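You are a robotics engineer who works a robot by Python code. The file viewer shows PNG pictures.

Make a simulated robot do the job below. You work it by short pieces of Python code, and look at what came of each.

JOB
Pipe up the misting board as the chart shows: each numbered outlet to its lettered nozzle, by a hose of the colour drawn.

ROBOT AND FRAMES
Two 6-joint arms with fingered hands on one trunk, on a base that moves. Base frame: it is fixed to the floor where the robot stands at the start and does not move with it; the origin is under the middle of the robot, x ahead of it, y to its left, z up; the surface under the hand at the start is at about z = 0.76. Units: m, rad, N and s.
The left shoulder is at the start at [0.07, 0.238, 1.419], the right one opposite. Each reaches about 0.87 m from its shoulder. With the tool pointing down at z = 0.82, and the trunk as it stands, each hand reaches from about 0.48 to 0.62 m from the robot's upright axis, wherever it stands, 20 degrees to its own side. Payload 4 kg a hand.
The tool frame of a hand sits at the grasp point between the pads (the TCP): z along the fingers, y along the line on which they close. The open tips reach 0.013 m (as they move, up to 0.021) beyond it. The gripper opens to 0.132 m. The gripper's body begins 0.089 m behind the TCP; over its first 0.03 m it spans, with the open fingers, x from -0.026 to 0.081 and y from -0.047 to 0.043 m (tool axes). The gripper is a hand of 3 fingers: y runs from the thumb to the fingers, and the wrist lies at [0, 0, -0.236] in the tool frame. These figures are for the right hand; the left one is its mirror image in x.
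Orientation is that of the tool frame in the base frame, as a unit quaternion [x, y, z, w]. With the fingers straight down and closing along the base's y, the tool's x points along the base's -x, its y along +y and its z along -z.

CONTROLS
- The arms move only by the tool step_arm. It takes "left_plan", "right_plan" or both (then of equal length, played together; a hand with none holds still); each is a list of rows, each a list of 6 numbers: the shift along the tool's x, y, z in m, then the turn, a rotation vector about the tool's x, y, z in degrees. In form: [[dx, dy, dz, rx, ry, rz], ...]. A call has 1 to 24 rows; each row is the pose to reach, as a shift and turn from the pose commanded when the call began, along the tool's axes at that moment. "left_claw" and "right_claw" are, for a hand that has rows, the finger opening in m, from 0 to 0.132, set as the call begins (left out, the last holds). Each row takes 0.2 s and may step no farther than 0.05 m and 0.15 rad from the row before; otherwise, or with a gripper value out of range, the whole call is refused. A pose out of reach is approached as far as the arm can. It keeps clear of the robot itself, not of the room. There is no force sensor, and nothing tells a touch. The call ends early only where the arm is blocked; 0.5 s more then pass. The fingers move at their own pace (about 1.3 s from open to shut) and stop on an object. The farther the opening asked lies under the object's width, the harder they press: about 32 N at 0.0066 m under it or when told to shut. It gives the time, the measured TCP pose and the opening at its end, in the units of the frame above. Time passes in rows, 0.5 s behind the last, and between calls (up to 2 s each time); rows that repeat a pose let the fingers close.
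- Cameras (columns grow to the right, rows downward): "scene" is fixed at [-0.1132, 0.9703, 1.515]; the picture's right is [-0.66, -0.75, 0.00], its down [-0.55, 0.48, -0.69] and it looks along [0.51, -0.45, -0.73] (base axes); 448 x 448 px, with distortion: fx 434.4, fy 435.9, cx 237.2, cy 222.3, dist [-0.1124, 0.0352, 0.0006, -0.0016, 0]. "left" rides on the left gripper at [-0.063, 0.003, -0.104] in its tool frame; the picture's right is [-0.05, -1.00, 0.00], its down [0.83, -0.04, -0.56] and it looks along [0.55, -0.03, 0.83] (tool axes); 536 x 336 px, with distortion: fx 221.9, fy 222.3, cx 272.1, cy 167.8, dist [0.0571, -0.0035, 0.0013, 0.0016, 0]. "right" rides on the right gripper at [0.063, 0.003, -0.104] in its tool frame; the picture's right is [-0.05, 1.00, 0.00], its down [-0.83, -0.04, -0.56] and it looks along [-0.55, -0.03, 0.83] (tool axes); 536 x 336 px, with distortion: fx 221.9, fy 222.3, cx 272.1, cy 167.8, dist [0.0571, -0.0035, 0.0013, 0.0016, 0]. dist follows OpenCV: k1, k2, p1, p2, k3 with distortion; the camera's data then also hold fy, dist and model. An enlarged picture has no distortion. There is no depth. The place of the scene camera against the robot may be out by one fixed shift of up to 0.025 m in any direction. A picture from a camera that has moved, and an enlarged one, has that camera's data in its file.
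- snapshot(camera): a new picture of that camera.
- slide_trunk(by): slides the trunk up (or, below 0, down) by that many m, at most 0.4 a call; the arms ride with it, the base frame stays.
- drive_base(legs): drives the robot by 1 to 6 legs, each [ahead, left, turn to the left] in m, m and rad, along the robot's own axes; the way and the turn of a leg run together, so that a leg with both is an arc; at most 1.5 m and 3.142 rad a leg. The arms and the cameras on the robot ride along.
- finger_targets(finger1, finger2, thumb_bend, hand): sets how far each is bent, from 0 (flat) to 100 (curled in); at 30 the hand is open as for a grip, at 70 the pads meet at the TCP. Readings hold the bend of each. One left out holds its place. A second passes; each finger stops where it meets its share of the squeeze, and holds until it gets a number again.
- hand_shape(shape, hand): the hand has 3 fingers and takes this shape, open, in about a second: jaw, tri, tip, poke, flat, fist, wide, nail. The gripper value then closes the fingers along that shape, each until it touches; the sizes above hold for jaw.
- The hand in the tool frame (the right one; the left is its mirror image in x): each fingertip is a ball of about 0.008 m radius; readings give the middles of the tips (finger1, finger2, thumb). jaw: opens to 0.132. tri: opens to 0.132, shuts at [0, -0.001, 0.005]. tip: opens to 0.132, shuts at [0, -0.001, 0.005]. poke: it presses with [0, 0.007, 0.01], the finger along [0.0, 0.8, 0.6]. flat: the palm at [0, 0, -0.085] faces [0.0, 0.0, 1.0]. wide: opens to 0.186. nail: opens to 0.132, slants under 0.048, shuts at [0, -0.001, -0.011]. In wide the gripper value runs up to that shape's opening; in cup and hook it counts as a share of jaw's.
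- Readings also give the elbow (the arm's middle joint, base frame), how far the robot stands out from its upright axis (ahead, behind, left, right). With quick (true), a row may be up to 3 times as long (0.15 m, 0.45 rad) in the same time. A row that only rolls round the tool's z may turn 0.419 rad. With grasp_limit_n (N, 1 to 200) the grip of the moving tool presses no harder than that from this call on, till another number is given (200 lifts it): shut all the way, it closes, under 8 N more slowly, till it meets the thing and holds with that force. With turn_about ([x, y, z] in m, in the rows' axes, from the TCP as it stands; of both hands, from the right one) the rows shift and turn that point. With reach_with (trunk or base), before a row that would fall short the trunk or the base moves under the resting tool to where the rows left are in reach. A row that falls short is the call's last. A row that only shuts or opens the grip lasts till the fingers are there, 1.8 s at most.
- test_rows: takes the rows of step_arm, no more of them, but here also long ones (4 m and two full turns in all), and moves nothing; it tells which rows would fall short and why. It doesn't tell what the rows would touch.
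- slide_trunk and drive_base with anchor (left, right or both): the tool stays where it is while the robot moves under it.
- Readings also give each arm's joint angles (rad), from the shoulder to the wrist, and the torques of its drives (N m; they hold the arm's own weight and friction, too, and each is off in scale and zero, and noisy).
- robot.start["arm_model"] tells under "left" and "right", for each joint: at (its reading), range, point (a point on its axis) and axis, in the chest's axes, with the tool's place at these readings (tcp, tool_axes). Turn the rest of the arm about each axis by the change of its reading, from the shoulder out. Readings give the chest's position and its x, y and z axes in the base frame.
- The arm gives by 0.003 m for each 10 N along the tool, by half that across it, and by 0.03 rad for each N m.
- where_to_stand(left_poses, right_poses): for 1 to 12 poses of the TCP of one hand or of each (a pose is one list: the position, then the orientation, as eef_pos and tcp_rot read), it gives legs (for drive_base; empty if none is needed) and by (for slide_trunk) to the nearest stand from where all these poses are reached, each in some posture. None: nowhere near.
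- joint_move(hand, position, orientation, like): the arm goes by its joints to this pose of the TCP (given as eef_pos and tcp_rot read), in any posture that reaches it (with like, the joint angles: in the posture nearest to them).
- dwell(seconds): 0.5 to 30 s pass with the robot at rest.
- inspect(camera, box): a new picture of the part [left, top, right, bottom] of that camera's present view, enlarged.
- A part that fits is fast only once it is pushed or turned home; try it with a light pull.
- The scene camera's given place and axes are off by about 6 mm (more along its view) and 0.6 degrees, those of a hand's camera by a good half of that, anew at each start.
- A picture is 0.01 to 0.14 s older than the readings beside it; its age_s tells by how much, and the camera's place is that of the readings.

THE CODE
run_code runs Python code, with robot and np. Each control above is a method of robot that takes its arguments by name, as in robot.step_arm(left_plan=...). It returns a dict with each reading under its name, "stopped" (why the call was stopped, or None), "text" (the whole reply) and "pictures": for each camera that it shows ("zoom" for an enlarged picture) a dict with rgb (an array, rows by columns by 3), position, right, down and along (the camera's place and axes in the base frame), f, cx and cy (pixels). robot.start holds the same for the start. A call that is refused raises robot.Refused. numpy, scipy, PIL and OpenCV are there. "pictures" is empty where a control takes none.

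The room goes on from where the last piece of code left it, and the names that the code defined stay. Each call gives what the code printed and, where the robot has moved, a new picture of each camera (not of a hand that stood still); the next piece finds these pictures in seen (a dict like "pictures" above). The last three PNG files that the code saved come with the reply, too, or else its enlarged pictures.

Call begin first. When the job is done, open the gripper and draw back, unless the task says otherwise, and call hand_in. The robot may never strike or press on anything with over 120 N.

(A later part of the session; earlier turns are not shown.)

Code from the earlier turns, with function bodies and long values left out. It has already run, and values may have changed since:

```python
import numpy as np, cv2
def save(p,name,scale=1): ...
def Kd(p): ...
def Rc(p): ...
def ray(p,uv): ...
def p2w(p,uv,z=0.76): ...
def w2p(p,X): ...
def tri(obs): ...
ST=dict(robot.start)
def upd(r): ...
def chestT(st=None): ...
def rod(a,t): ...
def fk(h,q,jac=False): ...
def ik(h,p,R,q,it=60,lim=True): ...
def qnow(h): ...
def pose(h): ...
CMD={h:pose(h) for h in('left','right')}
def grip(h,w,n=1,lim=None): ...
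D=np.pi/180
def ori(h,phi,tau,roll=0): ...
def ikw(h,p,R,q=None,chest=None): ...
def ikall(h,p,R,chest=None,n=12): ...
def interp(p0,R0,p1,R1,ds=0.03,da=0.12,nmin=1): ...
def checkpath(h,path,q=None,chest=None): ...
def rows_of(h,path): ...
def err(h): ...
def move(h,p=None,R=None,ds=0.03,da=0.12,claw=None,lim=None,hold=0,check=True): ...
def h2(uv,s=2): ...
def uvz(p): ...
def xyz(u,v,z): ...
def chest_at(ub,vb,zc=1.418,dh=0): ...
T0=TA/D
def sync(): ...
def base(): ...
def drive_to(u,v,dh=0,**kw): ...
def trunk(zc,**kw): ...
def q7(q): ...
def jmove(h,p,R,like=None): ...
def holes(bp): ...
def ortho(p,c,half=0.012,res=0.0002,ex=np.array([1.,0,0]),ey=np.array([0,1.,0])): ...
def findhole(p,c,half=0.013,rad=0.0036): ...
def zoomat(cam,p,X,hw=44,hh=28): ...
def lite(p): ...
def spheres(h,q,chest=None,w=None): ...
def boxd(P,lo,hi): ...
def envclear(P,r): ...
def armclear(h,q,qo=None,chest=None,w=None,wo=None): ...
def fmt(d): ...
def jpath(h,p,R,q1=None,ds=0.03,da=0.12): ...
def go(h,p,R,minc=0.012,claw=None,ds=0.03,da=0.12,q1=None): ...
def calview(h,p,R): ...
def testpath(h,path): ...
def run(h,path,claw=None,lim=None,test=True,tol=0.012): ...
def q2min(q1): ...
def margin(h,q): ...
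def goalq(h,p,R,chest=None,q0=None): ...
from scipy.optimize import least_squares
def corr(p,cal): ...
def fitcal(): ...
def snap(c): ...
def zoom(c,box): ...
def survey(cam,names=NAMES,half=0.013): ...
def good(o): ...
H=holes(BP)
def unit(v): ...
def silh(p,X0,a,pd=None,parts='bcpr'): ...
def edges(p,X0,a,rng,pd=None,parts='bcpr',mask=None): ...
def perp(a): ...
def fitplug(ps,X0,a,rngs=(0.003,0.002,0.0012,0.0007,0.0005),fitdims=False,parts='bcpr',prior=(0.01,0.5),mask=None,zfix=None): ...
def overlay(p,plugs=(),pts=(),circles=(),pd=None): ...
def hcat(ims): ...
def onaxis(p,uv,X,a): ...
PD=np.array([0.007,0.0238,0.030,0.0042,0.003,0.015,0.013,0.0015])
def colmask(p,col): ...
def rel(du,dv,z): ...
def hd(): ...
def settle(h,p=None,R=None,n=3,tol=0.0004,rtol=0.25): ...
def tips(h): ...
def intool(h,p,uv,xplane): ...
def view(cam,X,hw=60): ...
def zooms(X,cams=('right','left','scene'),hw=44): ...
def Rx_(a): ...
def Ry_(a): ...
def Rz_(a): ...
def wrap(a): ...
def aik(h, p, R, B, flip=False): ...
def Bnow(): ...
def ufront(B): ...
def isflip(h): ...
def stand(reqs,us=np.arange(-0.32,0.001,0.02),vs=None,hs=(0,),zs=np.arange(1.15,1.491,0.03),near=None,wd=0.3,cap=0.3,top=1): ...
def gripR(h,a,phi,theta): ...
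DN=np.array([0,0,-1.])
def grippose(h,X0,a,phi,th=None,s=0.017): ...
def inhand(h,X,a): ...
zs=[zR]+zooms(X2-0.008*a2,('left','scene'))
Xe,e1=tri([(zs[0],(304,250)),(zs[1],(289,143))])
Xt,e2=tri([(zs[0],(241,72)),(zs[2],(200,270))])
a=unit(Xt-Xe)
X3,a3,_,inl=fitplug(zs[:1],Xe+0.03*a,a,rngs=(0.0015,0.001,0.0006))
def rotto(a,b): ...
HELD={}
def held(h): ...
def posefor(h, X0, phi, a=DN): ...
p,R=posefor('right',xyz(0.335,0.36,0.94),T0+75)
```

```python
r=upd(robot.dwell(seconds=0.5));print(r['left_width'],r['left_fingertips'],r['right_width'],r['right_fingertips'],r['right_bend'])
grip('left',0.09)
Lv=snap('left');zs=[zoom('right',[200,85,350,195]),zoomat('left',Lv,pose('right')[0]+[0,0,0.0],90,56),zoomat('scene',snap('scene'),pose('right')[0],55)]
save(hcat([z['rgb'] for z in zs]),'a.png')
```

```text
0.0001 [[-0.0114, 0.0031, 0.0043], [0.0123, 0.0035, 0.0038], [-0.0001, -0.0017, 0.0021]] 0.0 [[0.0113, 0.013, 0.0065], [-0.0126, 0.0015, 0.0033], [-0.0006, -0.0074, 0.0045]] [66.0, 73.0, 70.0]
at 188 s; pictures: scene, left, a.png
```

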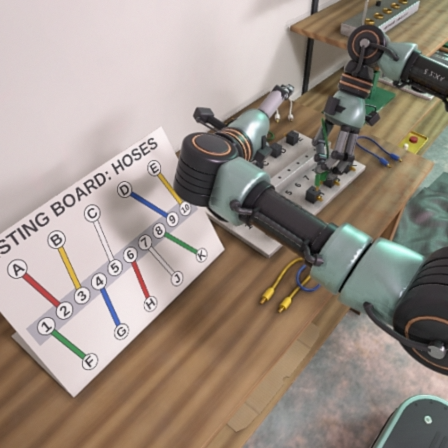

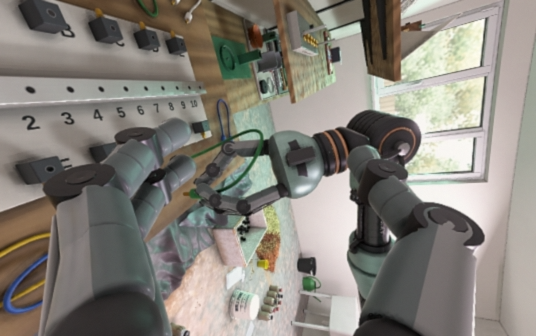

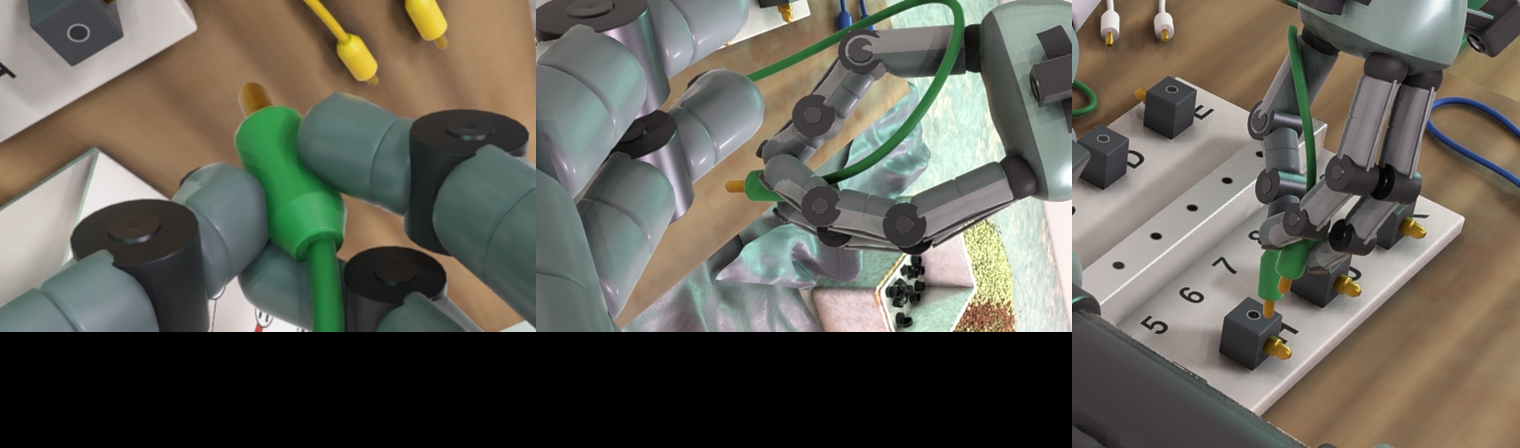

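```python
go('left',xyz(0.33,0.50,1.0),ori('left',T0-85,70,0))
go('left',xyz(0.30,0.47,0.91),ori('left',T0-75,78,0))
robot.dwell(seconds=0.5);upd(robot.dwell(seconds=0.5));print(ST['right_fingertips'])
P,R=pose('right');Xm=P+R@np.array([0.005,0.003,0.012])
zs=[zoom('right',[215,90,335,175])]+zooms(Xm,('left','scene'))
save(hcat([z['rgb'] for z in zs]),'a.png')
```

```text
[[0.0113, 0.013, 0.0065], [-0.0126, 0.0015, 0.0033], [-0.0006, -0.0074, 0.0045]]
at 193 s; pictures: scene, left, a.png
```

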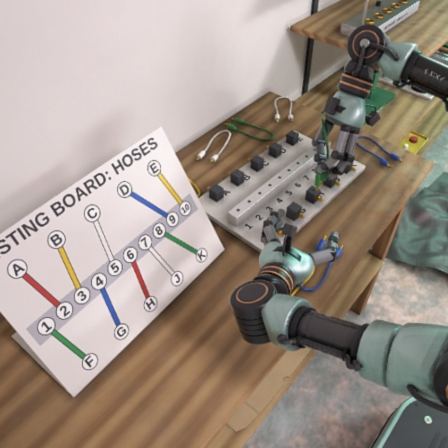

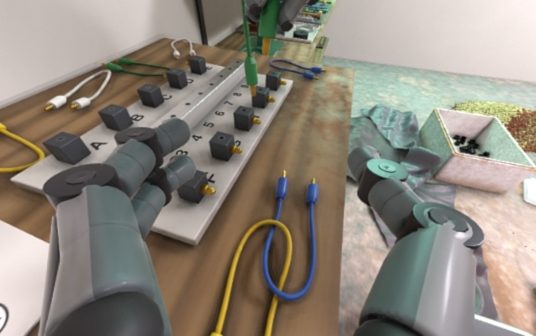

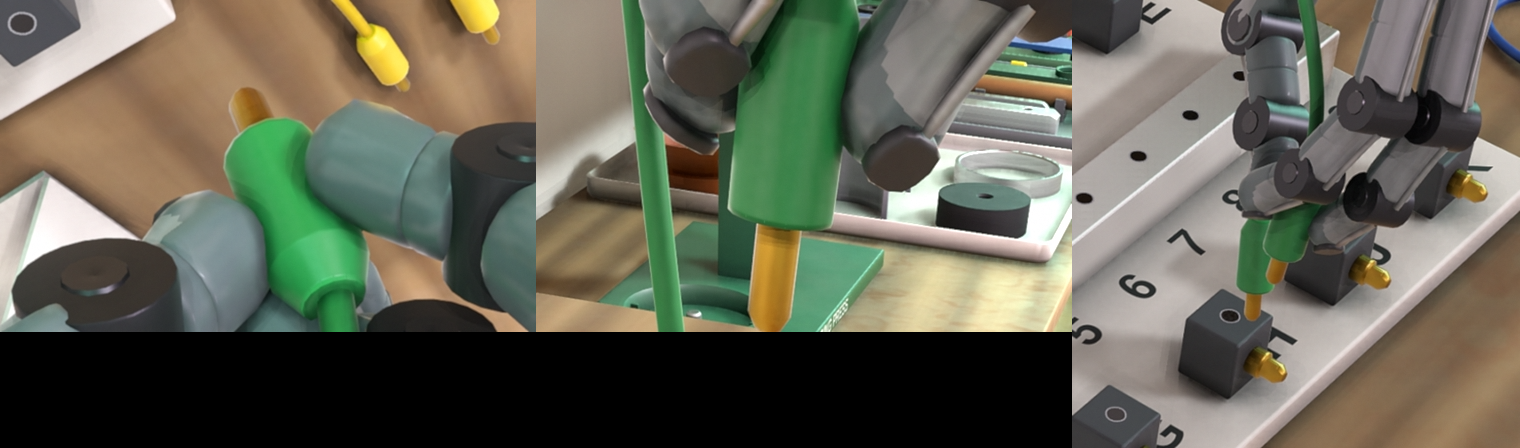

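```python
def fcaps():
    out=[]
    for h in('left','right'):
        P,R=pose(h);T=np.array(ST[h+'_fingertips'])
        for i,t in enumerate(T):
            sg=1 if i<2 else -1;j=t+np.array([0,sg*(0.014 if i<2 else 0.009),-0.019]);k=np.array([t[0],sg*max(0.044,abs(t[1])),-0.046])
            for f in np.linspace(0,1,5):out.append((P+R@(t+(j-t)*f),0.0088))
            for f in np.linspace(0.2,1,5):out.append((P+R@(j+(k-j)*f),0.0105))
    return np.array([o[0] for o in out]),np.array([o[1] for o in out])
def fmask(p,P):
    C,r=p['caps'] if 'caps' in p else fcaps();o=np.array(p['position']);d=P-o;L=np.linalg.norm(d,axis=1);d=d/L[:,None]
    t=np.minimum(d@(C-o).T,L[:,None]);dist=np.linalg.norm(o+d[:,None]*t[...,None]-C[None],axis=2)
    return ~((dist<r[None])&(t>0.02)).any(1)
def fitplug(ps,X0,a,rngs=(0.003,0.002,0.0012,0.0007,0.0005),fitdims=False,parts='bcpr',prior=(0.01,0.5),zfix=None,sh=0.0005):
    X0=np.array(X0,float);a=unit(a);pd=PD.copy();Xi,ai=X0.copy(),a.copy();n=len(ps);SH=np.zeros((n,2))
    for p in ps:
        if 'caps' not in p:p['caps']=fcaps()
    def off(i,S): return S[i,0]*np.array(ps[i]['right'])+S[i,1]*np.array(ps[i]['down'])
    for rng in rngs:
        Es=[edges(p,X0+off(i,SH),a,rng,pd,parts,fmask) for i,p in enumerate(ps)];e1,e2=perp(a)
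        def un(x):
            S=SH.copy();S[1:]+=x[5:3+2*n].reshape(-1,2)*0.001
            return X0+x[:3]*0.001,unit(a+0.05*(x[3]*e1+x[4]*e2)),(pd+x[3+2*n:]*0.001 if fitdims else pd),S
        def res(x):
            X,aa,d,S=un(x);out=[]
            for i,(p,(E,nn,ok,pxm)) in enumerate(zip(ps,Es)):
                P,_,_=silh(p,X+off(i,S),aa,d,parts);c=(P-p['position'])@Rc(p)
                uv=w2p(p,P) if 'dist' in p else c[:,:2]/c[:,2:]*p['f']+[p['cx'],p['cy']]
                out.append((((uv-E)*nn).sum(1)/pxm/0.0002)[ok])
            out+=[(X-Xi)/prior[0],(aa-ai)/prior[1],S[1:].ravel()/sh*0.7]
            if zfix is not None: out.append(np.repeat([(X[2]-zfix)/0.0008,aa[2]/0.05],6))
            if fitdims: out.append((d-PD)/0.0007)
            return np.concatenate(out)
        s=least_squares(res,np.zeros(3+2*n+(8 if fitdims else 0)),loss='cauchy',f_scale=max(0.8,rng/0.001),max_nfev=15);X0,a,pd,SH=un(s.x)
    r=res(s.x);inl=[];i=0
    for E,nn,ok,pxm in Es: m=ok.sum();inl.append((int((np.abs(r[i:i+m])<1.2).sum()),int(m)));i+=m
    for i,p in enumerate(ps):p['off']=off(i,SH)
    return X0,a,pd,(inl,np.round(SH[1:]*1000,1).tolist())
def show(ps,X,a,name='a.png',pd=None,**kw): save(hcat([overlay(p,[(X+p.get('off',0),a)],pd=pd,**kw) for p in ps]),name)
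Lv=snap('left');Rv=snap('right')
Xc,e=tri([(Rv,(166,56)),(Lv,(251,72))]);print(uvz(Xc),e)
z2=[zoomat('right',Rv,Xc+[0,0,-0.006],60,38),zoomat('left',Lv,Xc+[0,0,-0.008],54,34),zoomat('scene',snap('scene'),Xc,37)]
Xq,aq,_,inl=fitplug(z2,Xc+[0,0,-0.013],DN);print(uvz(Xq),aq,inl)
Xq,aq,pd,inl=fitplug(z2,Xq,aq,fitdims=True,rngs=(0.001,0.0007,0.0005,0.0004));print(uvz(Xq),aq,pd*1000,inl)
show(z2,Xq,aq,pd=pd)
```

```text
[0.3662 0.3214 0.8941] [0.0019451865680498888, 0.0019451865680500315]
[0.3636 0.3188 0.8796] [ 0.1103  0.0029 -0.9939] ([(11, 15), (10, 26), (16, 27)], [[-4.3, 0.0], [-5.0, -0.7]])
[0.363  0.3187 0.8792] [-0.1613  0.1117 -0.9806] [ 6.8216 22.6634 29.6174  3.7902  2.772  14.1617 12.8213  1.8667] ([(27, 32), (44, 57), (42, 43)], [[-1.1, -0.1], [-1.2, -0.2]])
at 193 s; pictures: a.png
```

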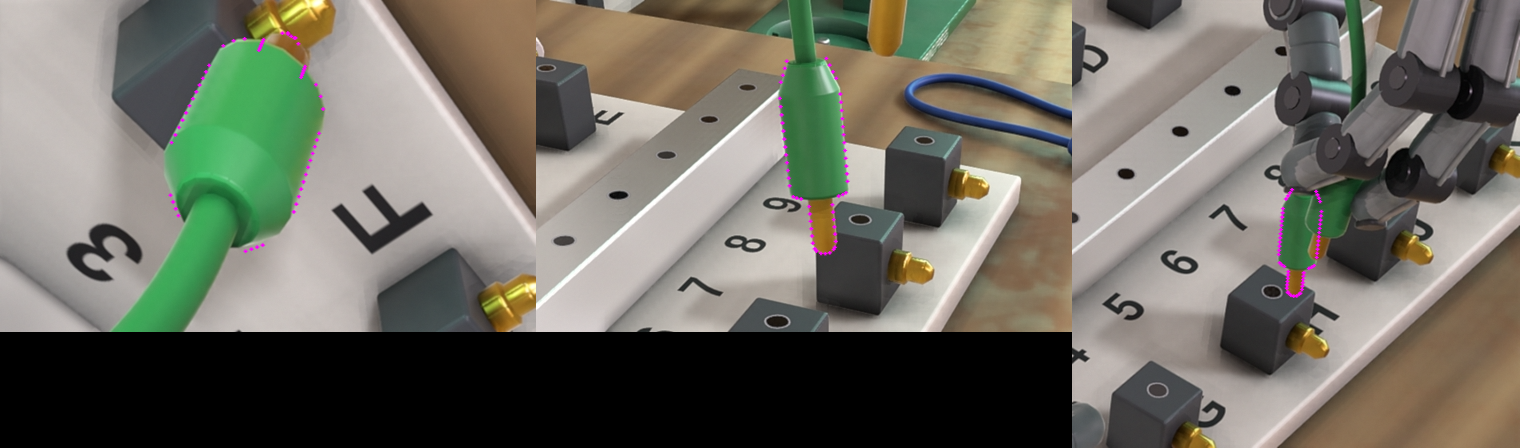

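```python
PD=np.array([0.00685,0.0229,0.0292,0.0041,0.00287,0.0142,0.0124,0.0015])
_fit=fitplug
def fitplug2(ps,X0,a,coarse=(0.003,0.003,0.002,0.002,0.0015),**kw):
    if coarse: X0,a,_,_=_fit(ps,X0,a,rngs=coarse,sh=0.00004,**kw)
    X0,a,_,inl=_fit(ps,X0,a,rngs=(0.0015,0.001,0.0007,0.0005),**kw);return X0,a,inl
Xt,e=tri([(zs[0],(246,98)),(zs[1],(768-536,328))]);Xf,e2=tri([(zs[0],(268,155)),(zs[1],(782-536,218))]);print(e,e2,np.linalg.norm(Xt-Xf))
Xe=p2w(zs[0],(333,300),Xf[2]+0.028)
X3,a3,inl=fitplug2(zs[:2],Xf,unit(Xt-Xe),coarse=(0.002,0.002));print(uvz(X3),uvz(a3),inhand('right',X3,a3),inl)
show(zs,X3,a3)
HELD['right']=inhand('right',X3,a3)
for ph in(30,45,60,75,90):
    p,R=posefor('right',H['F'],T0+ph);p2,R2=posefor('right',H['F']+[0,0,0.08],T0+ph)
    print(ph,uvz(R[:,2]),stand([('right',p,R,True),('right',p2,R2,True)],wd=0.1))
```

```text
[0.0004348238126733693, 0.00043482381267341005] [0.0002585188645541316, 0.00025851886455404273] 0.013542772578216752
[0.3344 0.3655 0.9403] [ 0.0631  0.0965 -0.9933] (array([0.0051, 0.0004, 0.0229]), array([ 0.3121, -0.252 ,  0.916 ])) ([(29, 31), (31, 33)], [[0.2, -3.1]])
30 [ 0.2326  0.3268 -0.916 ] (array([-0.16,  0.68,  0.  ,  1.39]), np.float64(0.304246458665705))
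45 [ 0.1401  0.3759 -0.916 ] (array([-0.16,  0.66,  0.  ,  1.39]), np.float64(0.3067964490939814))
60 [ 0.0381  0.3994 -0.916 ] (array([-0.16,  0.66,  0.  ,  1.39]), np.float64(0.30172689495979066))
75 [-0.0666  0.3956 -0.916 ] (array([-0.08,  0.66,  0.  ,  1.45]), np.float64(0.30163658776698954))
90 [-0.1667  0.3649 -0.916 ] (array([-0.02,  0.7 ,  0.  ,  1.48]), np.float64(0.3109587326064589))
at 193 s; pictures: a.png
```

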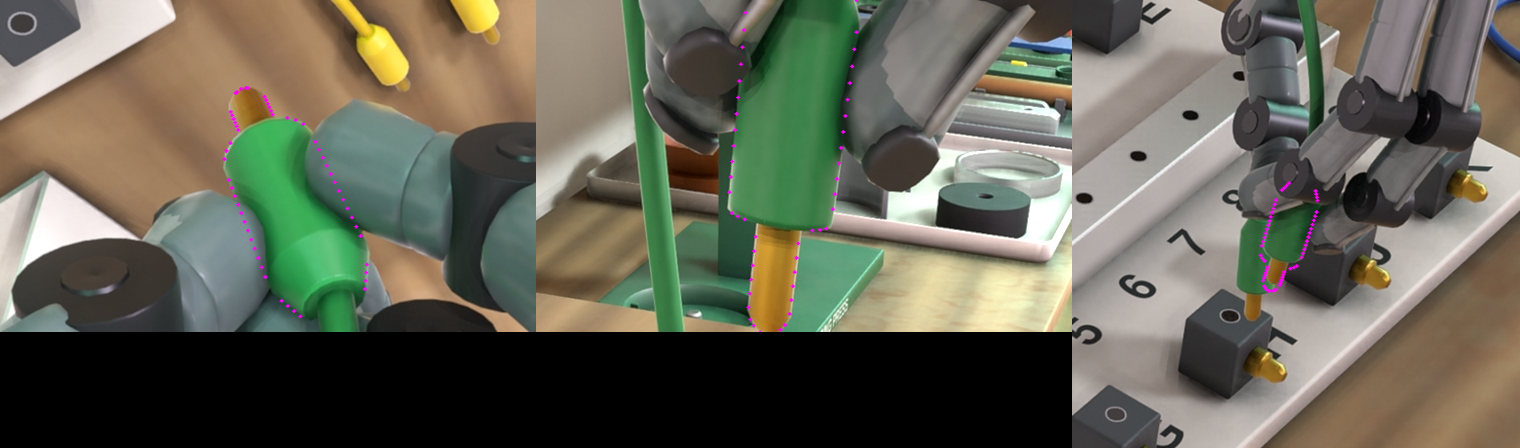

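```python
def _fit(ps,X0,a,rngs,fitdims=False,parts='bcpr',prior=(0.01,0.5),zfix=None,sh=0.0004):
    X0=np.array(X0,float);a=unit(a);pd=PD.copy();Xi,ai=X0.copy(),a.copy();n=len(ps);SH=np.zeros((n,2))
    for p in ps:
        if 'caps' not in p:p['caps']=fcaps()
    Rs=[Rc(p) for p in ps]
    def off(i,S): return Rs[i][:,:2]@S[i]
    for rng in rngs:
        Es=[edges(p,X0+off(i,SH),a,rng,pd,parts,fmask) for i,p in enumerate(ps)];e1,e2=perp(a);fs=max(0.8,rng/0.001)
        def un(x):
            S=SH.copy();S[1:]+=x[5:3+2*n].reshape(-1,2)*0.001
            return X0+x[:3]*0.001,unit(a+0.05*(x[3]*e1+x[4]*e2)),(pd+x[3+2*n:]*0.001 if fitdims else pd),S
        def res(x,raw=False):
            X,aa,d,S=un(x);out=[]
            for i,(p,(E,nn,ok,pxm)) in enumerate(zip(ps,Es)):
                P,_,_=silh(p,X+off(i,S),aa,d,parts);c=(P-p['position'])@Rs[i]
                uv=w2p(p,P) if 'dist' in p else c[:,:2]/c[:,2:]*p['f']+[p['cx'],p['cy']]
                r=(((uv-E)*nn).sum(1)/pxm/0.0002)[ok]
                out.append(r if raw else np.sign(r)*fs*np.sqrt(np.log1p((r/fs)**2)))
            if raw:return out
            out+=[(X-Xi)/prior[0],(aa-ai)/prior[1],S[1:].ravel()/sh]
            if zfix is not None: out.append([(X[2]-zfix)/0.0004,aa[2]/0.02])
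            if fitdims: out.append((d-PD)/0.0007)
            return np.concatenate(out)
        s=least_squares(res,np.zeros(3+2*n+(8 if fitdims else 0)),max_nfev=20,ftol=1e-4,xtol=1e-4);rr=res(s.x,True);X0,a,pd,SH=un(s.x)
    inl=[(int((np.abs(r)<1.2).sum()),len(r)) for r in rr]
    for i,p in enumerate(ps):p['off']=off(i,SH)
    return X0,a,pd,(inl,np.round(SH[1:]*1000,1).tolist())
X3,a3,inl=fitplug2(zs,Xf,unit(Xt-Xe),coarse=(0.002,0.002));print(uvz(X3),uvz(a3),inhand('right',X3,a3),inl)
show(zs,X3,a3)
for p in zs[:2]:
    Xm,am,inl=fitplug2([p],X3,a3,coarse=None);print(p['cam'],(Xm-X3)@unit(X3-p['position'])*1000,np.linalg.norm(X3-p['position']),uvz(am),inl)
print(_fit(zs,X3,a3,(0.001,0.0007,0.0005),fitdims=True)[2:])
Xq,aq,inl=fitplug2(z2,Xq,aq);print(inl)
for p in z2[:2]:
    Xm,am,inl=fitplug2([p],Xq,aq,coarse=None);print(p['cam'],(Xm-Xq)@unit(Xq-p['position'])*1000,np.linalg.norm(Xq-p['position']),uvz(am),uvz(aq),inl)
```

```text
[0.3341 0.3634 0.9419] [ 0.0779  0.1336 -0.988 ] (array([0.0063, 0.0002, 0.0206]), array([ 0.2739, -0.2494,  0.9289])) ([(25, 35), (23, 31), (26, 36)], [[-0.8, -0.5], [-0.2, -0.4]])
right 3.053282260936314 0.12723262998395324 [ 0.0634  0.0928 -0.9937] ([(29, 31)], [])
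left -4.06342348201698 0.2101533686300368 [ 0.0779  0.0489 -0.9958] ([(38, 39)], [])
(array([0.0067, 0.0223, 0.0291, 0.0038, 0.003 , 0.0139, 0.0122, 0.0016]), ([(35, 35), (29, 31), (32, 37)], [[-0.6, -0.4], [-0.2, -0.2]]))
([(37, 40), (49, 57), (33, 44)], [[-0.8, -0.4], [-0.8, -0.4]])
right 1.3034681838937914 0.1610428386729746 [-0.1366  0.155  -0.9784] [-0.1535  0.1465 -0.9772] ([(42, 51)], [])
left 2.166256286505058 0.28038927482791565 [-0.1613  0.1482 -0.9757] [-0.1535  0.1465 -0.9772] ([(51, 57)], [])
at 193 s; pictures: a.png
```

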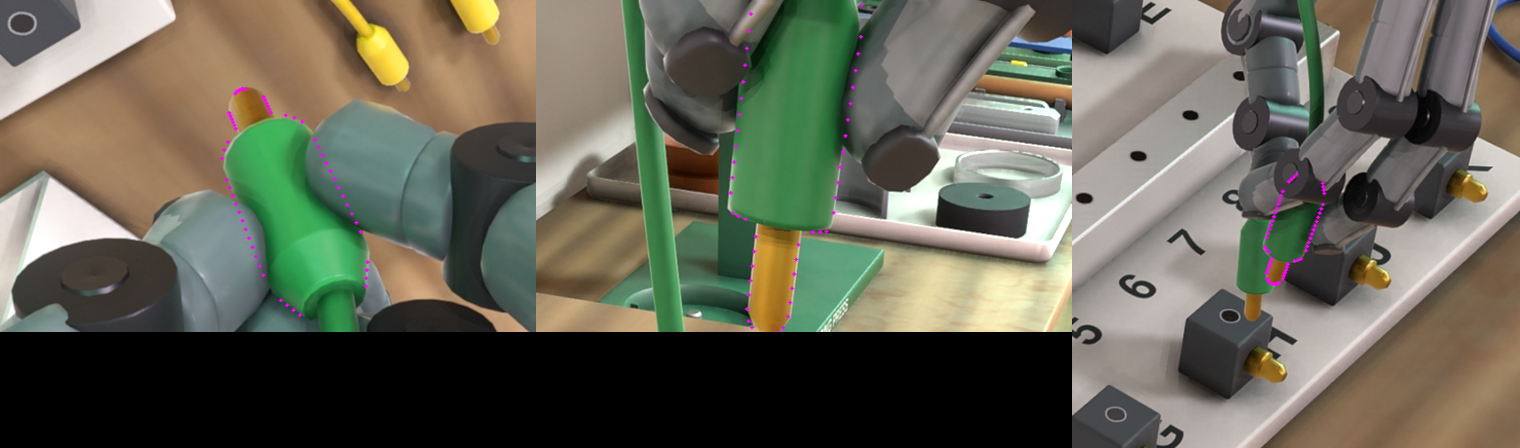

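```python
HELD['right']=inhand('right',X3,a3)
p,R=posefor('right',xyz(0.31,0.17,0.94),T0+60);go('right',p,R,ds=0.015)
go('left',xyz(0.22,0.44,0.92),ori('left',T0-70,75,0))
drive_to(-0.16,0.64,0)
go('left',xyz(0.35,0.57,0.86),ori('left',T0-68,72,0))
p,R=posefor('right',H['F']+[0,0,0.10],T0+60);go('right',p,R,ds=0.015)
print(qnow('right'),qnow('left'),ST['right_fingertips'],armclear('right',qnow('right')),armclear('left',qnow('left')))
```

```text
base [-0.1639  0.6435  0.0652] None
Traceback (most recent call last):
  File "code54", line 6, in <module>
    go('left',xyz(0.35,0.57,0.86),ori('left',T0-68,72,0))
    ~~^^^^^^^^^^^^^^^^^^^^^^^^^^^^^^^^^^^^^^^^^^^^^^^^^^^
  File "code20", line 47, in go
    path,qs=jpath(h,np.array(p,float),R,q1,ds,da);cl=[armclear(h,q) for q in qs[1:]]
            ~~~~~^^^^^^^^^^^^^^^^^^^^^^^^^^^^^^^^
  File "code20", line 38, in jpath
    q0=qnow(h);q1=goalq(h,p,R) if q1 is None else q1;c,A=chestT()
                  ~~~~~^^^^^^^
  File "code24", line 9, in goalq
    if margin(h,q)<-0.03: raise RuntimeError(f'body {q}')
                          ^^^^^^^^^^^^^^^^^^^^^^^^^^^^^^^
RuntimeError: body [ 0.2017 -0.1903  0.8921  1.2831 -0.9811 -0.3575]
at 201 s; pictures: scene, right, left
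```

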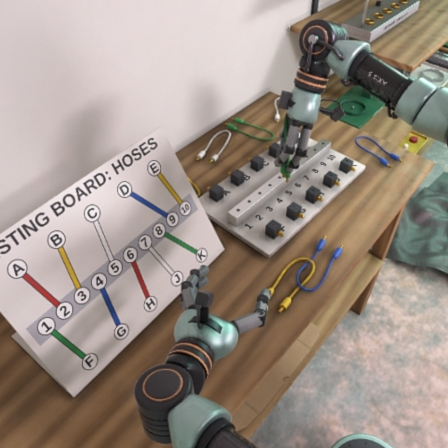

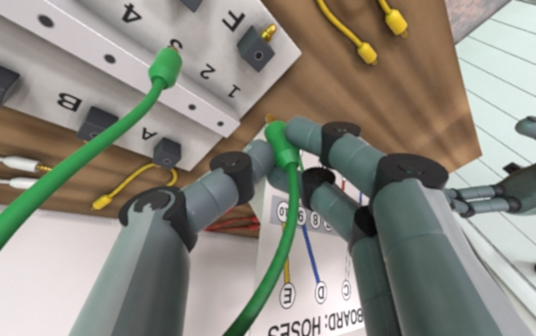

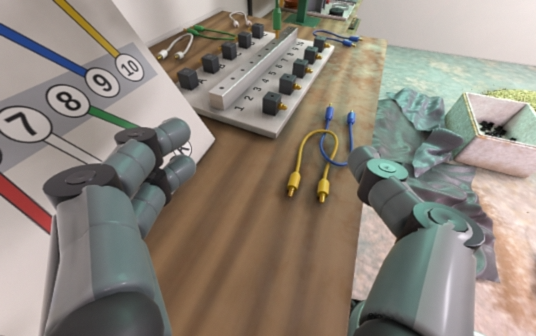

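```python
def goalq(h,p,R,chest=None,q0=None):
    q,m=aik(h,p,R,Bnow(),isflip(h))
    if m[0]<-0.2: raise RuntimeError(f'out of reach {q[0]} {m[0]:.2f}')
    q2,e=ikw(h,p,R,q[0])
    if e>5e-4 or margin(h,q2)<-0.03: raise RuntimeError(f'out of reach {q2} {e:.4f}')
    return q2
go('left',xyz(0.35,0.615,0.86),ori('left',T0-72,72,0))
p,R=posefor('right',H['F']+[0,0,0.10],T0+60);go('right',p,R,ds=0.015)
p,R=posefor('right',H['F']+[0,0,0.026],T0+60);move('right',p,R,ds=0.008,hold=3)
print(qnow('right'),qnow('left'),ST['right_fingertips'],err('right'))
def holein(p,k,half=0.009):
    X,s,vis=findhole(p,H[k],half,rad=0.0036);return X,s
def look(h,k,cams=None,coarse=(0.002,0.0015),name='a.png'):
    cams=cams or [h,'left' if h=='right' else 'right','scene']
    X,a=held(h);c=(X-0.028*a+H[k]-[0,0,0.004])/2;zs=[]
    for cm in cams:
        p=snap(cm);uv=w2p(p,np.array([X-0.031*a,H[k]-[0,0,0.006],X+0.016*a]));hh=max(28,np.ptp(uv[:,1])/2+6,np.ptp(uv[:,0])/3.2+8)
        zz=zoomat(cm,p,c,37 if cm=='scene' else int(hh*1.6),int(hh))
        if zz is not None: zs.append(zz)
    X,a,inl=fitplug2(zs,X,a,coarse=coarse)
    tip=X+PD[5]*a;hs=[holein(p,k) for p in zs]
    print('tip-hole(uvz) mm',np.round(uvz(tip-H[k])*1000,2),'axis',np.round(uvz(a),3),inl)
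    print('  holes',[(p['cam'],np.round(uvz(x-H[k])[:2]*1000,1).tolist(),round(s,2)) for p,(x,s) in zip(zs,hs)],'inhand',*inhand(h,X,a))
    save(hcat([overlay(p,[(X+p['off'],a)],circles=[(H[k],0.0036)]) for p in zs]),name)
    return X,a,zs,hs
X,a,zs,hs=look('right','F')
```

```text
[ 0.515  0.15   0.93  -2.628  1.468  0.653] [ 0.223 -0.098  0.897  1.321 -1.103 -0.358] [[0.0113, 0.013, 0.0065], [-0.0123, 0.0018, 0.0034], [-0.0006, -0.0074, 0.0045]] (array([-0.0009, -0.0011, -0.0001]), array([ 0.0025, -0.2905, -0.11  ]))
tip-hole(uvz) mm [-0.52  0.45 11.13] axis [ 0.012  0.014 -1.   ] ([(27, 31), (34, 39), (23, 36)], [[-0.7, -0.1], [0.1, -0.4]])
  holes [('right', [-0.2, -0.7], 0.49), ('left', [0.3, 1.3], 0.83), ('scene', [-0.0, 0.1], 0.71)] inhand [0.0055 0.0008 0.0216] [ 0.2594 -0.2452  0.9341]
at 208 s; pictures: scene, right, left, a.png
```

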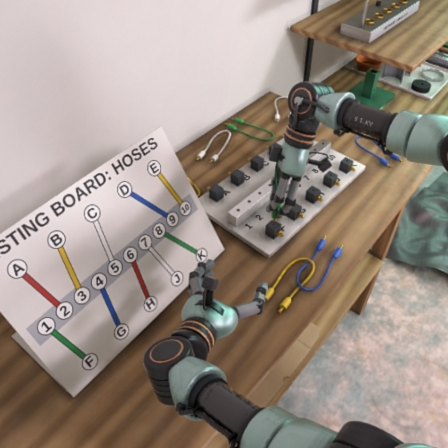

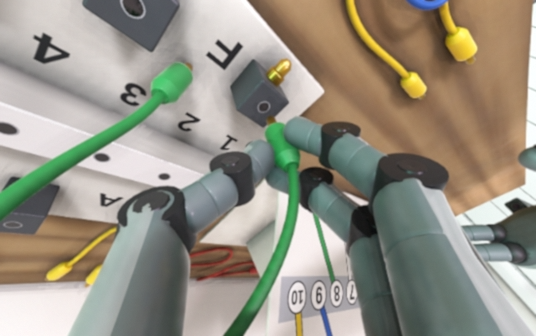

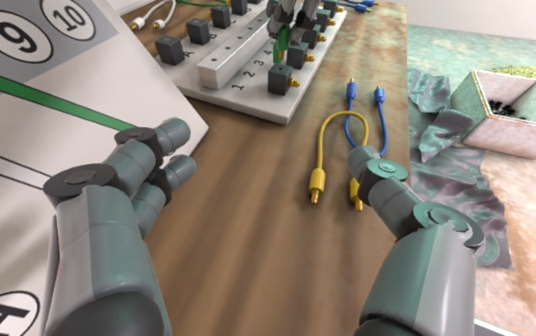

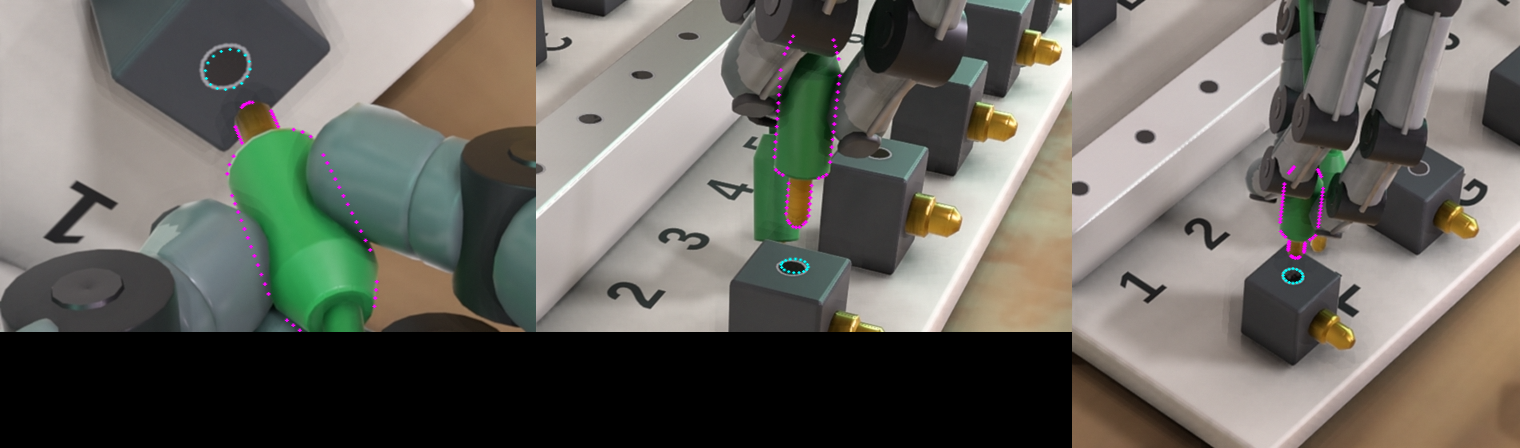

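```python
HELD['right']=inhand('right',X,a)
def nudge(h,d,ds=0.004,hold=2,R=None): return move(h,CMD[h][0]+np.array(d,float),R,ds=ds,hold=hold,check=False)
nudge('right',xyz(0.0004,-0.0008,-0.009))
X,a,zs,hs=look('right','F',coarse=None,name='a.png')
e=H['F']-(X+PD[5]*a);e[2]=0
if np.linalg.norm(e)<0.0013:
    nudge('right',0.7*e+[0,0,-0.008],ds=0.002);print(err('right'),ST['right_joint torques'])
    X,a,zs,hs=look('right','F',coarse=(0.002,0.0015),name='b.png')
```

```text
tip-hole(uvz) mm [1.26 0.12 2.35] axis [ 0.009  0.022 -1.   ] ([(31, 31), (32, 39), (25, 34)], [[-0.1, 0.2], [0.8, 0.0]])
  holes [('right', [0.8, 0.3], 0.64), ('left', [0.3, 1.4], 0.82), ('scene', [0.1, -0.0], 0.83)] inhand [0.0045 0.0006 0.0219] [ 0.2545 -0.2383  0.9372]
(array([-0.0025, -0.0022, -0.0001]), array([-0.048 , -0.19  , -0.0899])) [13.19, 3.53, 0.96, 3.4, 0.7, -0.24, 0.0]
tip-hole(uvz) mm [-0.1   1.43 -4.76] axis [ 0.095  0.053 -0.994] ([(23, 29), (23, 29), (19, 31)], [[-0.8, -0.2], [-0.2, -0.4]])
  holes [('right', [-0.6, 0.4], 0.32), ('left', [0.4, 1.0], 0.61), ('scene', [0.1, -0.1], 0.41)] inhand [0.0027 0.0013 0.0214] [ 0.1722 -0.2773  0.9452]
at 213 s; pictures: scene, right, a.png, b.png
```

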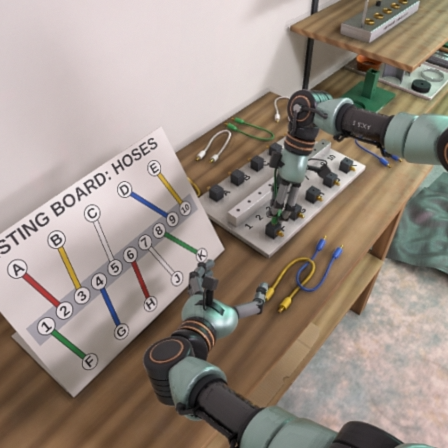

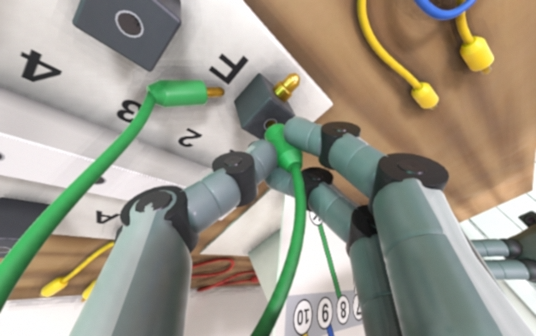

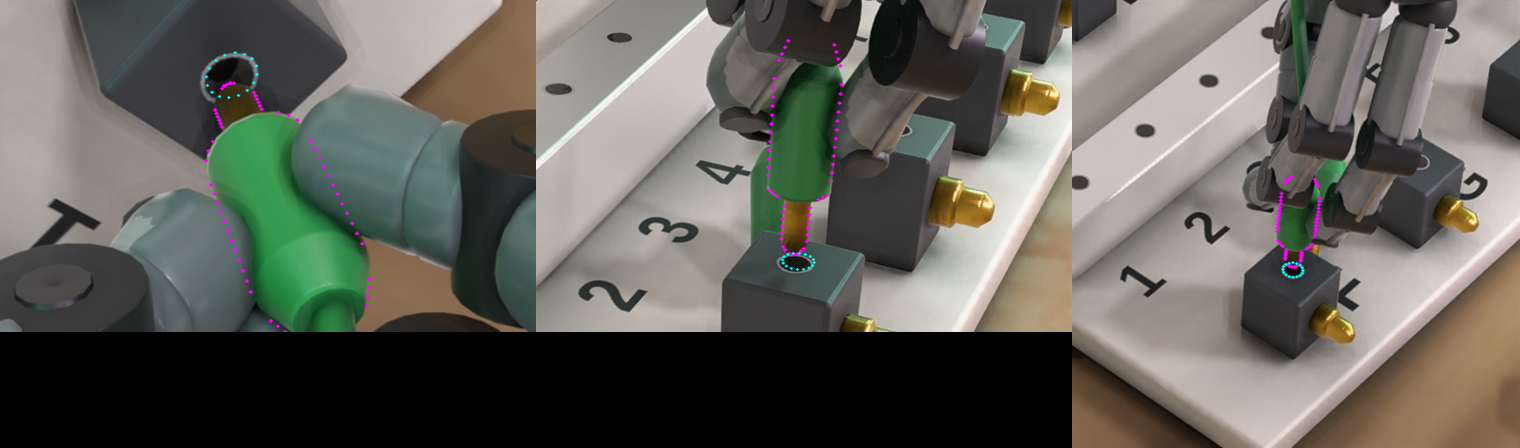

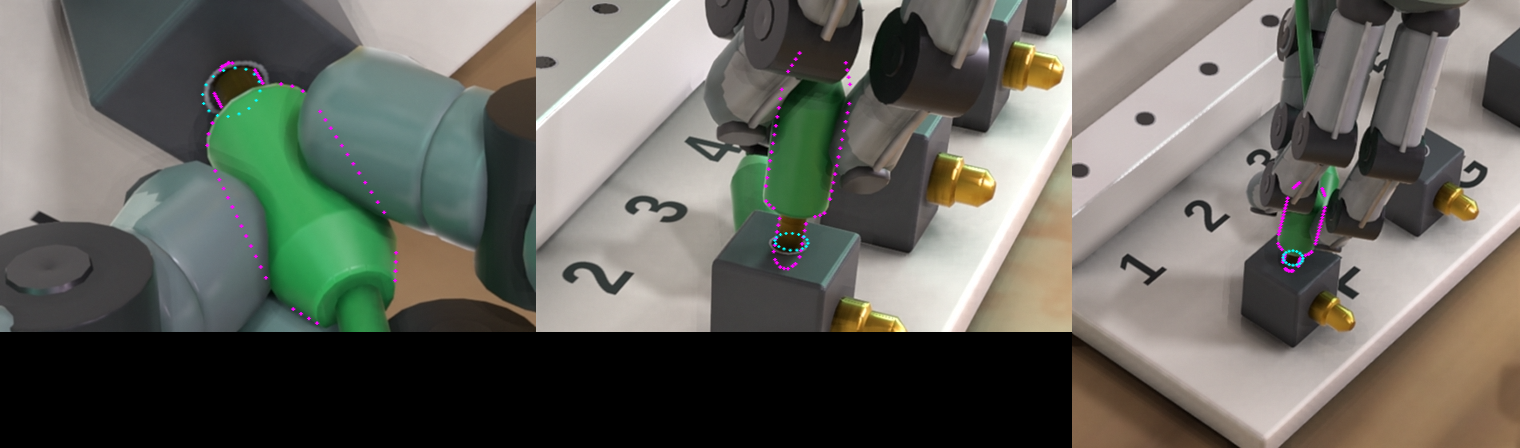

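```python
HELD['right']=inhand('right',X,a)
nudge('right',xyz(0.001,0.0,-0.005),ds=0.002);print(err('right'),ST['right_joint torques'])
X,a,zs,hs=look('right','F',coarse=(0.002,0.0015),name='a.png');HELD['right']=inhand('right',X,a)
nudge('right',xyz(0.0,0.0,-0.005),ds=0.002);print(err('right'),ST['right_joint torques'],ST['right_fingertips'])
X,a,zs,hs=look('right','F',coarse=(0.003,0.002,0.0015),name='b.png')
```

```text
(array([-0.0013, -0.0016,  0.0013]), array([ 0.0019, -0.039 , -0.062 ])) [13.63, 2.42, 1.07, 2.55, 0.5, -0.37, -0.03]
tip-hole(uvz) mm [ 2.65  2.12 -7.8 ] axis [ 0.127  0.102 -0.987] ([(20, 21), (15, 30), (14, 28)], [[0.2, 0.3], [0.8, 0.5]])
  holes [('right', [0.1, -1.0], 0.12), ('left', [0.5, 0.9], 0.62), ('scene', [0.0, -0.1], 0.14)] inhand [0.0028 0.0011 0.0209] [ 0.1145 -0.2691  0.9563]
(array([-0.0007, -0.0032,  0.0024]), array([ 0.0524, -0.1394, -0.0821])) [12.16, 2.28, 1.43, 1.76, 0.28, -0.88, -0.04] [[0.0113, 0.013, 0.0065], [-0.0122, 0.0011, 0.0024], [0.0001, -0.0056, 0.0032]]
tip-hole(uvz) mm [ 2.85  4.06 -8.25] axis [ 0.124  0.182 -0.976] ([(11, 14), (14, 22), (15, 30)], [[-0.2, 0.2], [0.7, 0.0]])
  holes [('right', [-0.1, 2.2], 0.05), ('left', [1.9, -1.6], 0.5), ('scene', [-3.2, -2.4], 0.07)] inhand [0.0004 0.0036 0.0187] [ 0.0634 -0.2101  0.9756]
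at 219 s; pictures: scene, right, a.png, b.png
```

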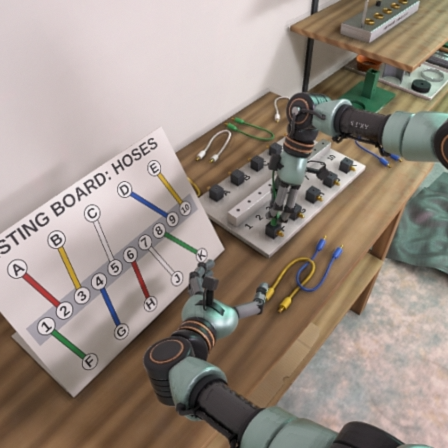

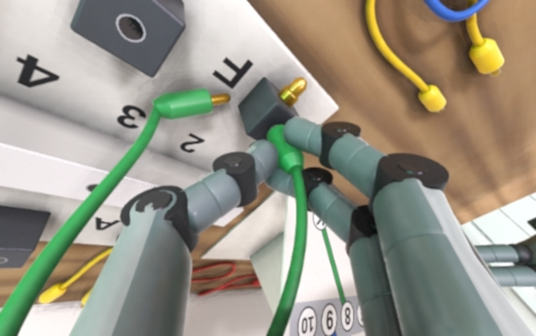

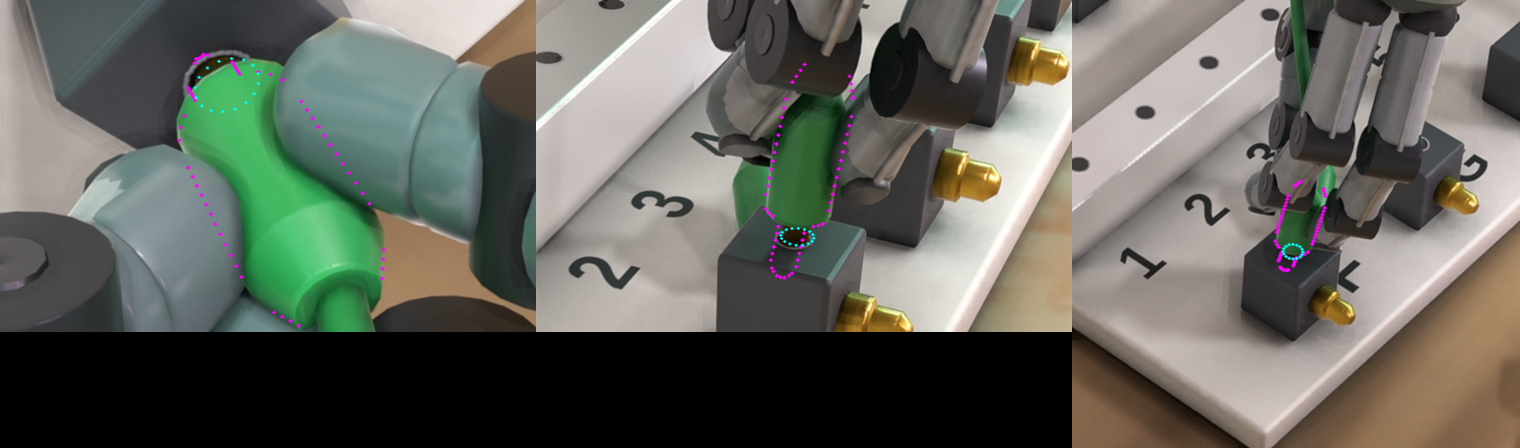

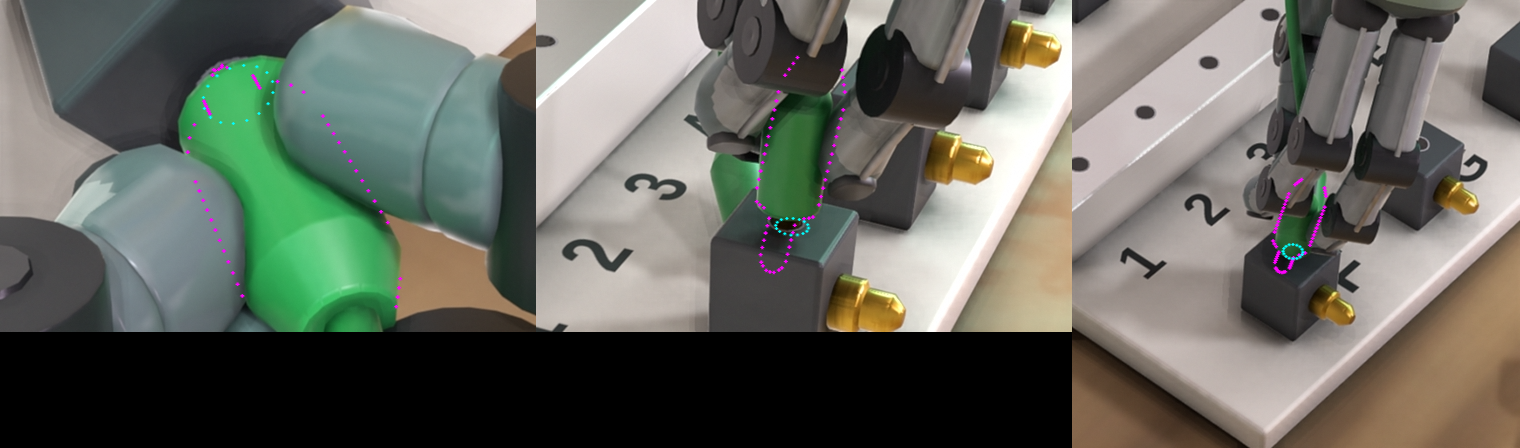

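```python
HELD['right']=inhand('right',X,a)
nudge('right',xyz(0.0025,0.004,0.0005),ds=0.002);print(err('right'),ST['right_joint torques'],ST['right_fingertips'])
def lookin(k,cams=('right','left','scene'),name='a.png',d0=0.005,a0=None,fitc=None):
    # pose of a plug standing in socket k; pin hidden
    zs=[]
    for cm in cams:
        p=snap(cm);uv=w2p(p,np.array([H[k]+[0,0,0.04],H[k]-[0,0,0.006]]));hh=max(28,np.ptp(uv[:,1])/2+8,np.ptp(uv[:,0])/3.2+8)
        zz=zoomat(cm,p,H[k]+[0,0,0.015],37 if cm=='scene' else int(hh*1.6),int(hh))
        if zz is not None: zs.append(zz)
    X,a,inl=fitplug2([p for p in zs if fitc is None or p['cam'] in fitc],H[k]+[0,0,d0],DN if a0 is None else a0,parts='bcr')
    print('face-hole mm',np.round(uvz(X-H[k])*1000,1),'axis',np.round(uvz(a),3),inl)
    save(hcat([overlay(p,[(X+p.get('off',0),a)],circles=[(H[k],0.0036)]) for p in zs]),name);return X,a,zs
X,a,zs=lookin('F')
nudge('right',xyz(0,0,-0.003),ds=0.002);print(err('right'),ST['right_joint torques'],ST['right_fingertips'])
X,a,zs=lookin('F',name='b.png',d0=0.003)
```

```text
(array([-0.002 , -0.0054,  0.0015]), array([-0.1491,  0.011 , -0.0495])) [13.2, -0.76, 0.99, 2.0, 1.26, -0.96, -0.02] [[0.012, 0.0124, 0.0062], [-0.0122, 0.0011, 0.0024], [0.0001, -0.0056, 0.0032]]
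face-hole mm [0.7 0.8 3.1] axis [ 0.063  0.037 -0.997] ([(7, 9), (14, 18), (11, 18)], [[-0.4, -0.0], [0.1, -0.3]])
(array([-0.0011, -0.0051,  0.0045]), array([-0.3079,  0.0408,  0.0634])) [11.93, -1.09, 1.05, 1.43, 1.1, -1.27, -0.01] [[0.012, 0.0124, 0.0062], [-0.0122, 0.0011, 0.0024], [0.0001, -0.0056, 0.0032]]
face-hole mm [0.8 0.4 2.9] axis [ 0.    -0.009 -1.   ] ([(8, 8), (15, 18), (14, 18)], [[-0.3, 0.0], [0.2, -0.1]])
at 221 s; pictures: scene, a.png, b.png
```

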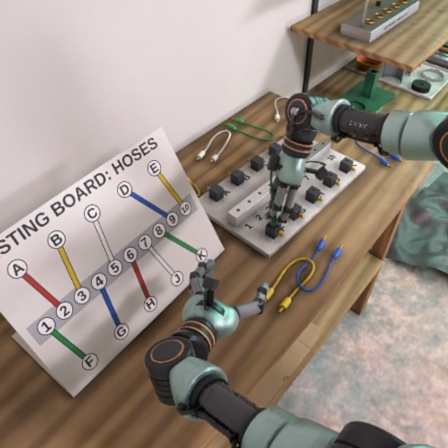

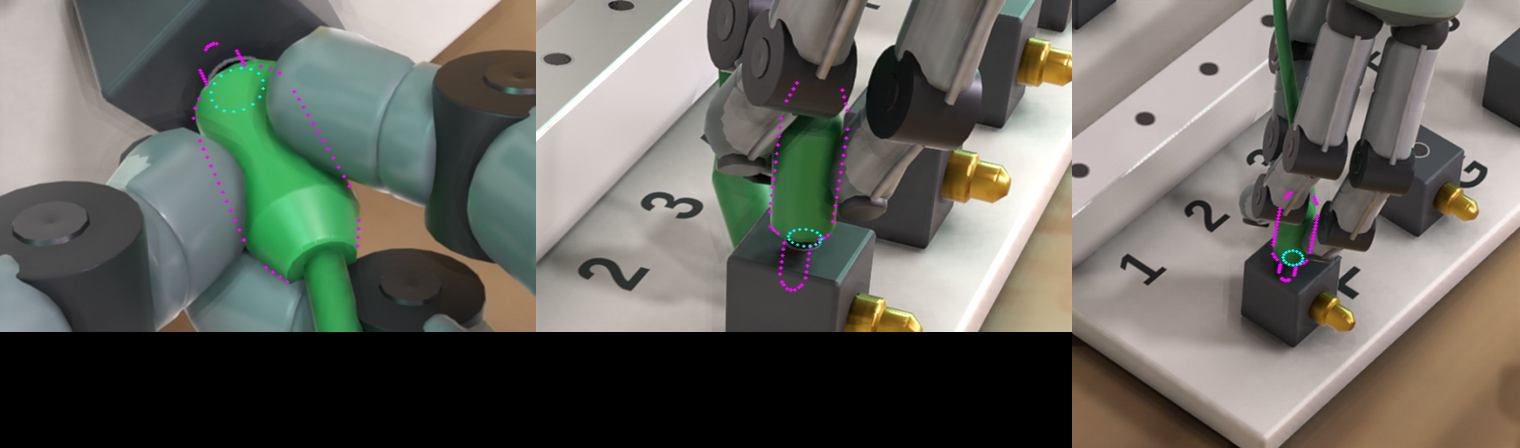

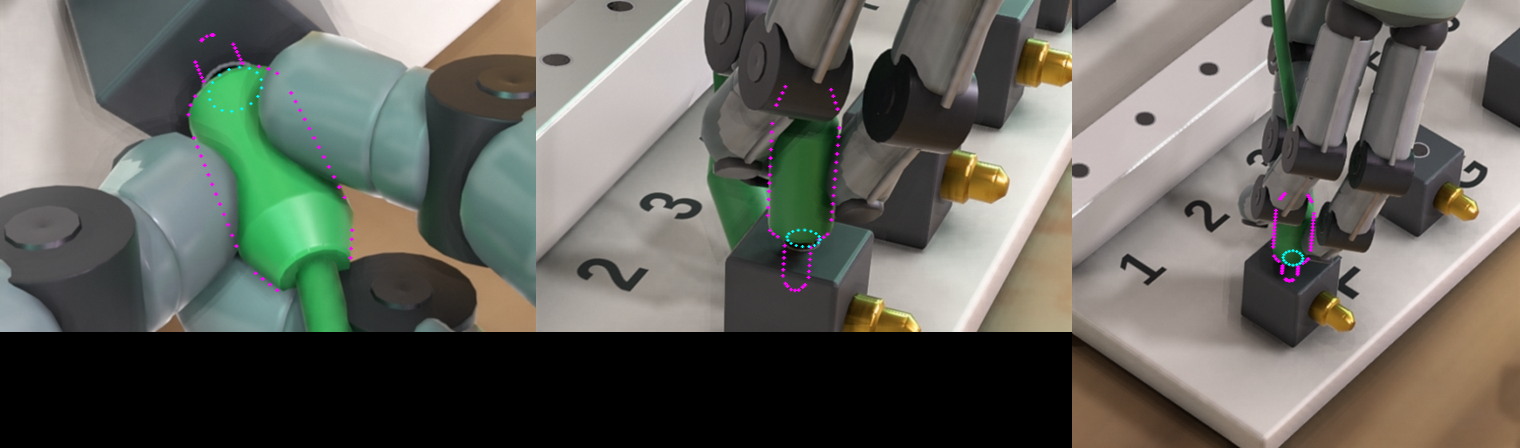

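```python
nudge('right',[0,-0.002,0],ds=0.002);print(err('right'),ST['right_joint torques'])
nudge('right',[0,-0.0015,0],ds=0.002);print(err('right'),ST['right_joint torques'],ST['right_fingertips'])
X,a,zs=lookin('F',name='b.png',d0=0.003)
save(hcat([zs[1]['rgb'][120:320,150:400],zs[2]['rgb'][170:370,120:370]]),'a.png',3)
```

```text
(array([-0.0011, -0.0035,  0.004 ]), array([-0.0362,  0.0336,  0.1093])) [11.14, 0.49, 1.12, 1.65, 0.65, -1.19, 0.0]
(array([-0.0013, -0.0026,  0.0036]), array([-0.0362,  0.0336,  0.1093])) [12.32, 2.39, 1.39, 2.92, 0.63, -1.02, -0.01] [[0.012, 0.0124, 0.0062], [-0.0122, 0.0011, 0.0024], [0.0001, -0.0056, 0.0032]]
face-hole mm [ 0.9 -0.1  2.2] axis [-0.022  0.015 -1.   ] ([(9, 9), (16, 18), (13, 18)], [[-0.0, -0.3], [0.2, 0.5]])
at 223 s; pictures: scene, b.png, a.png
```

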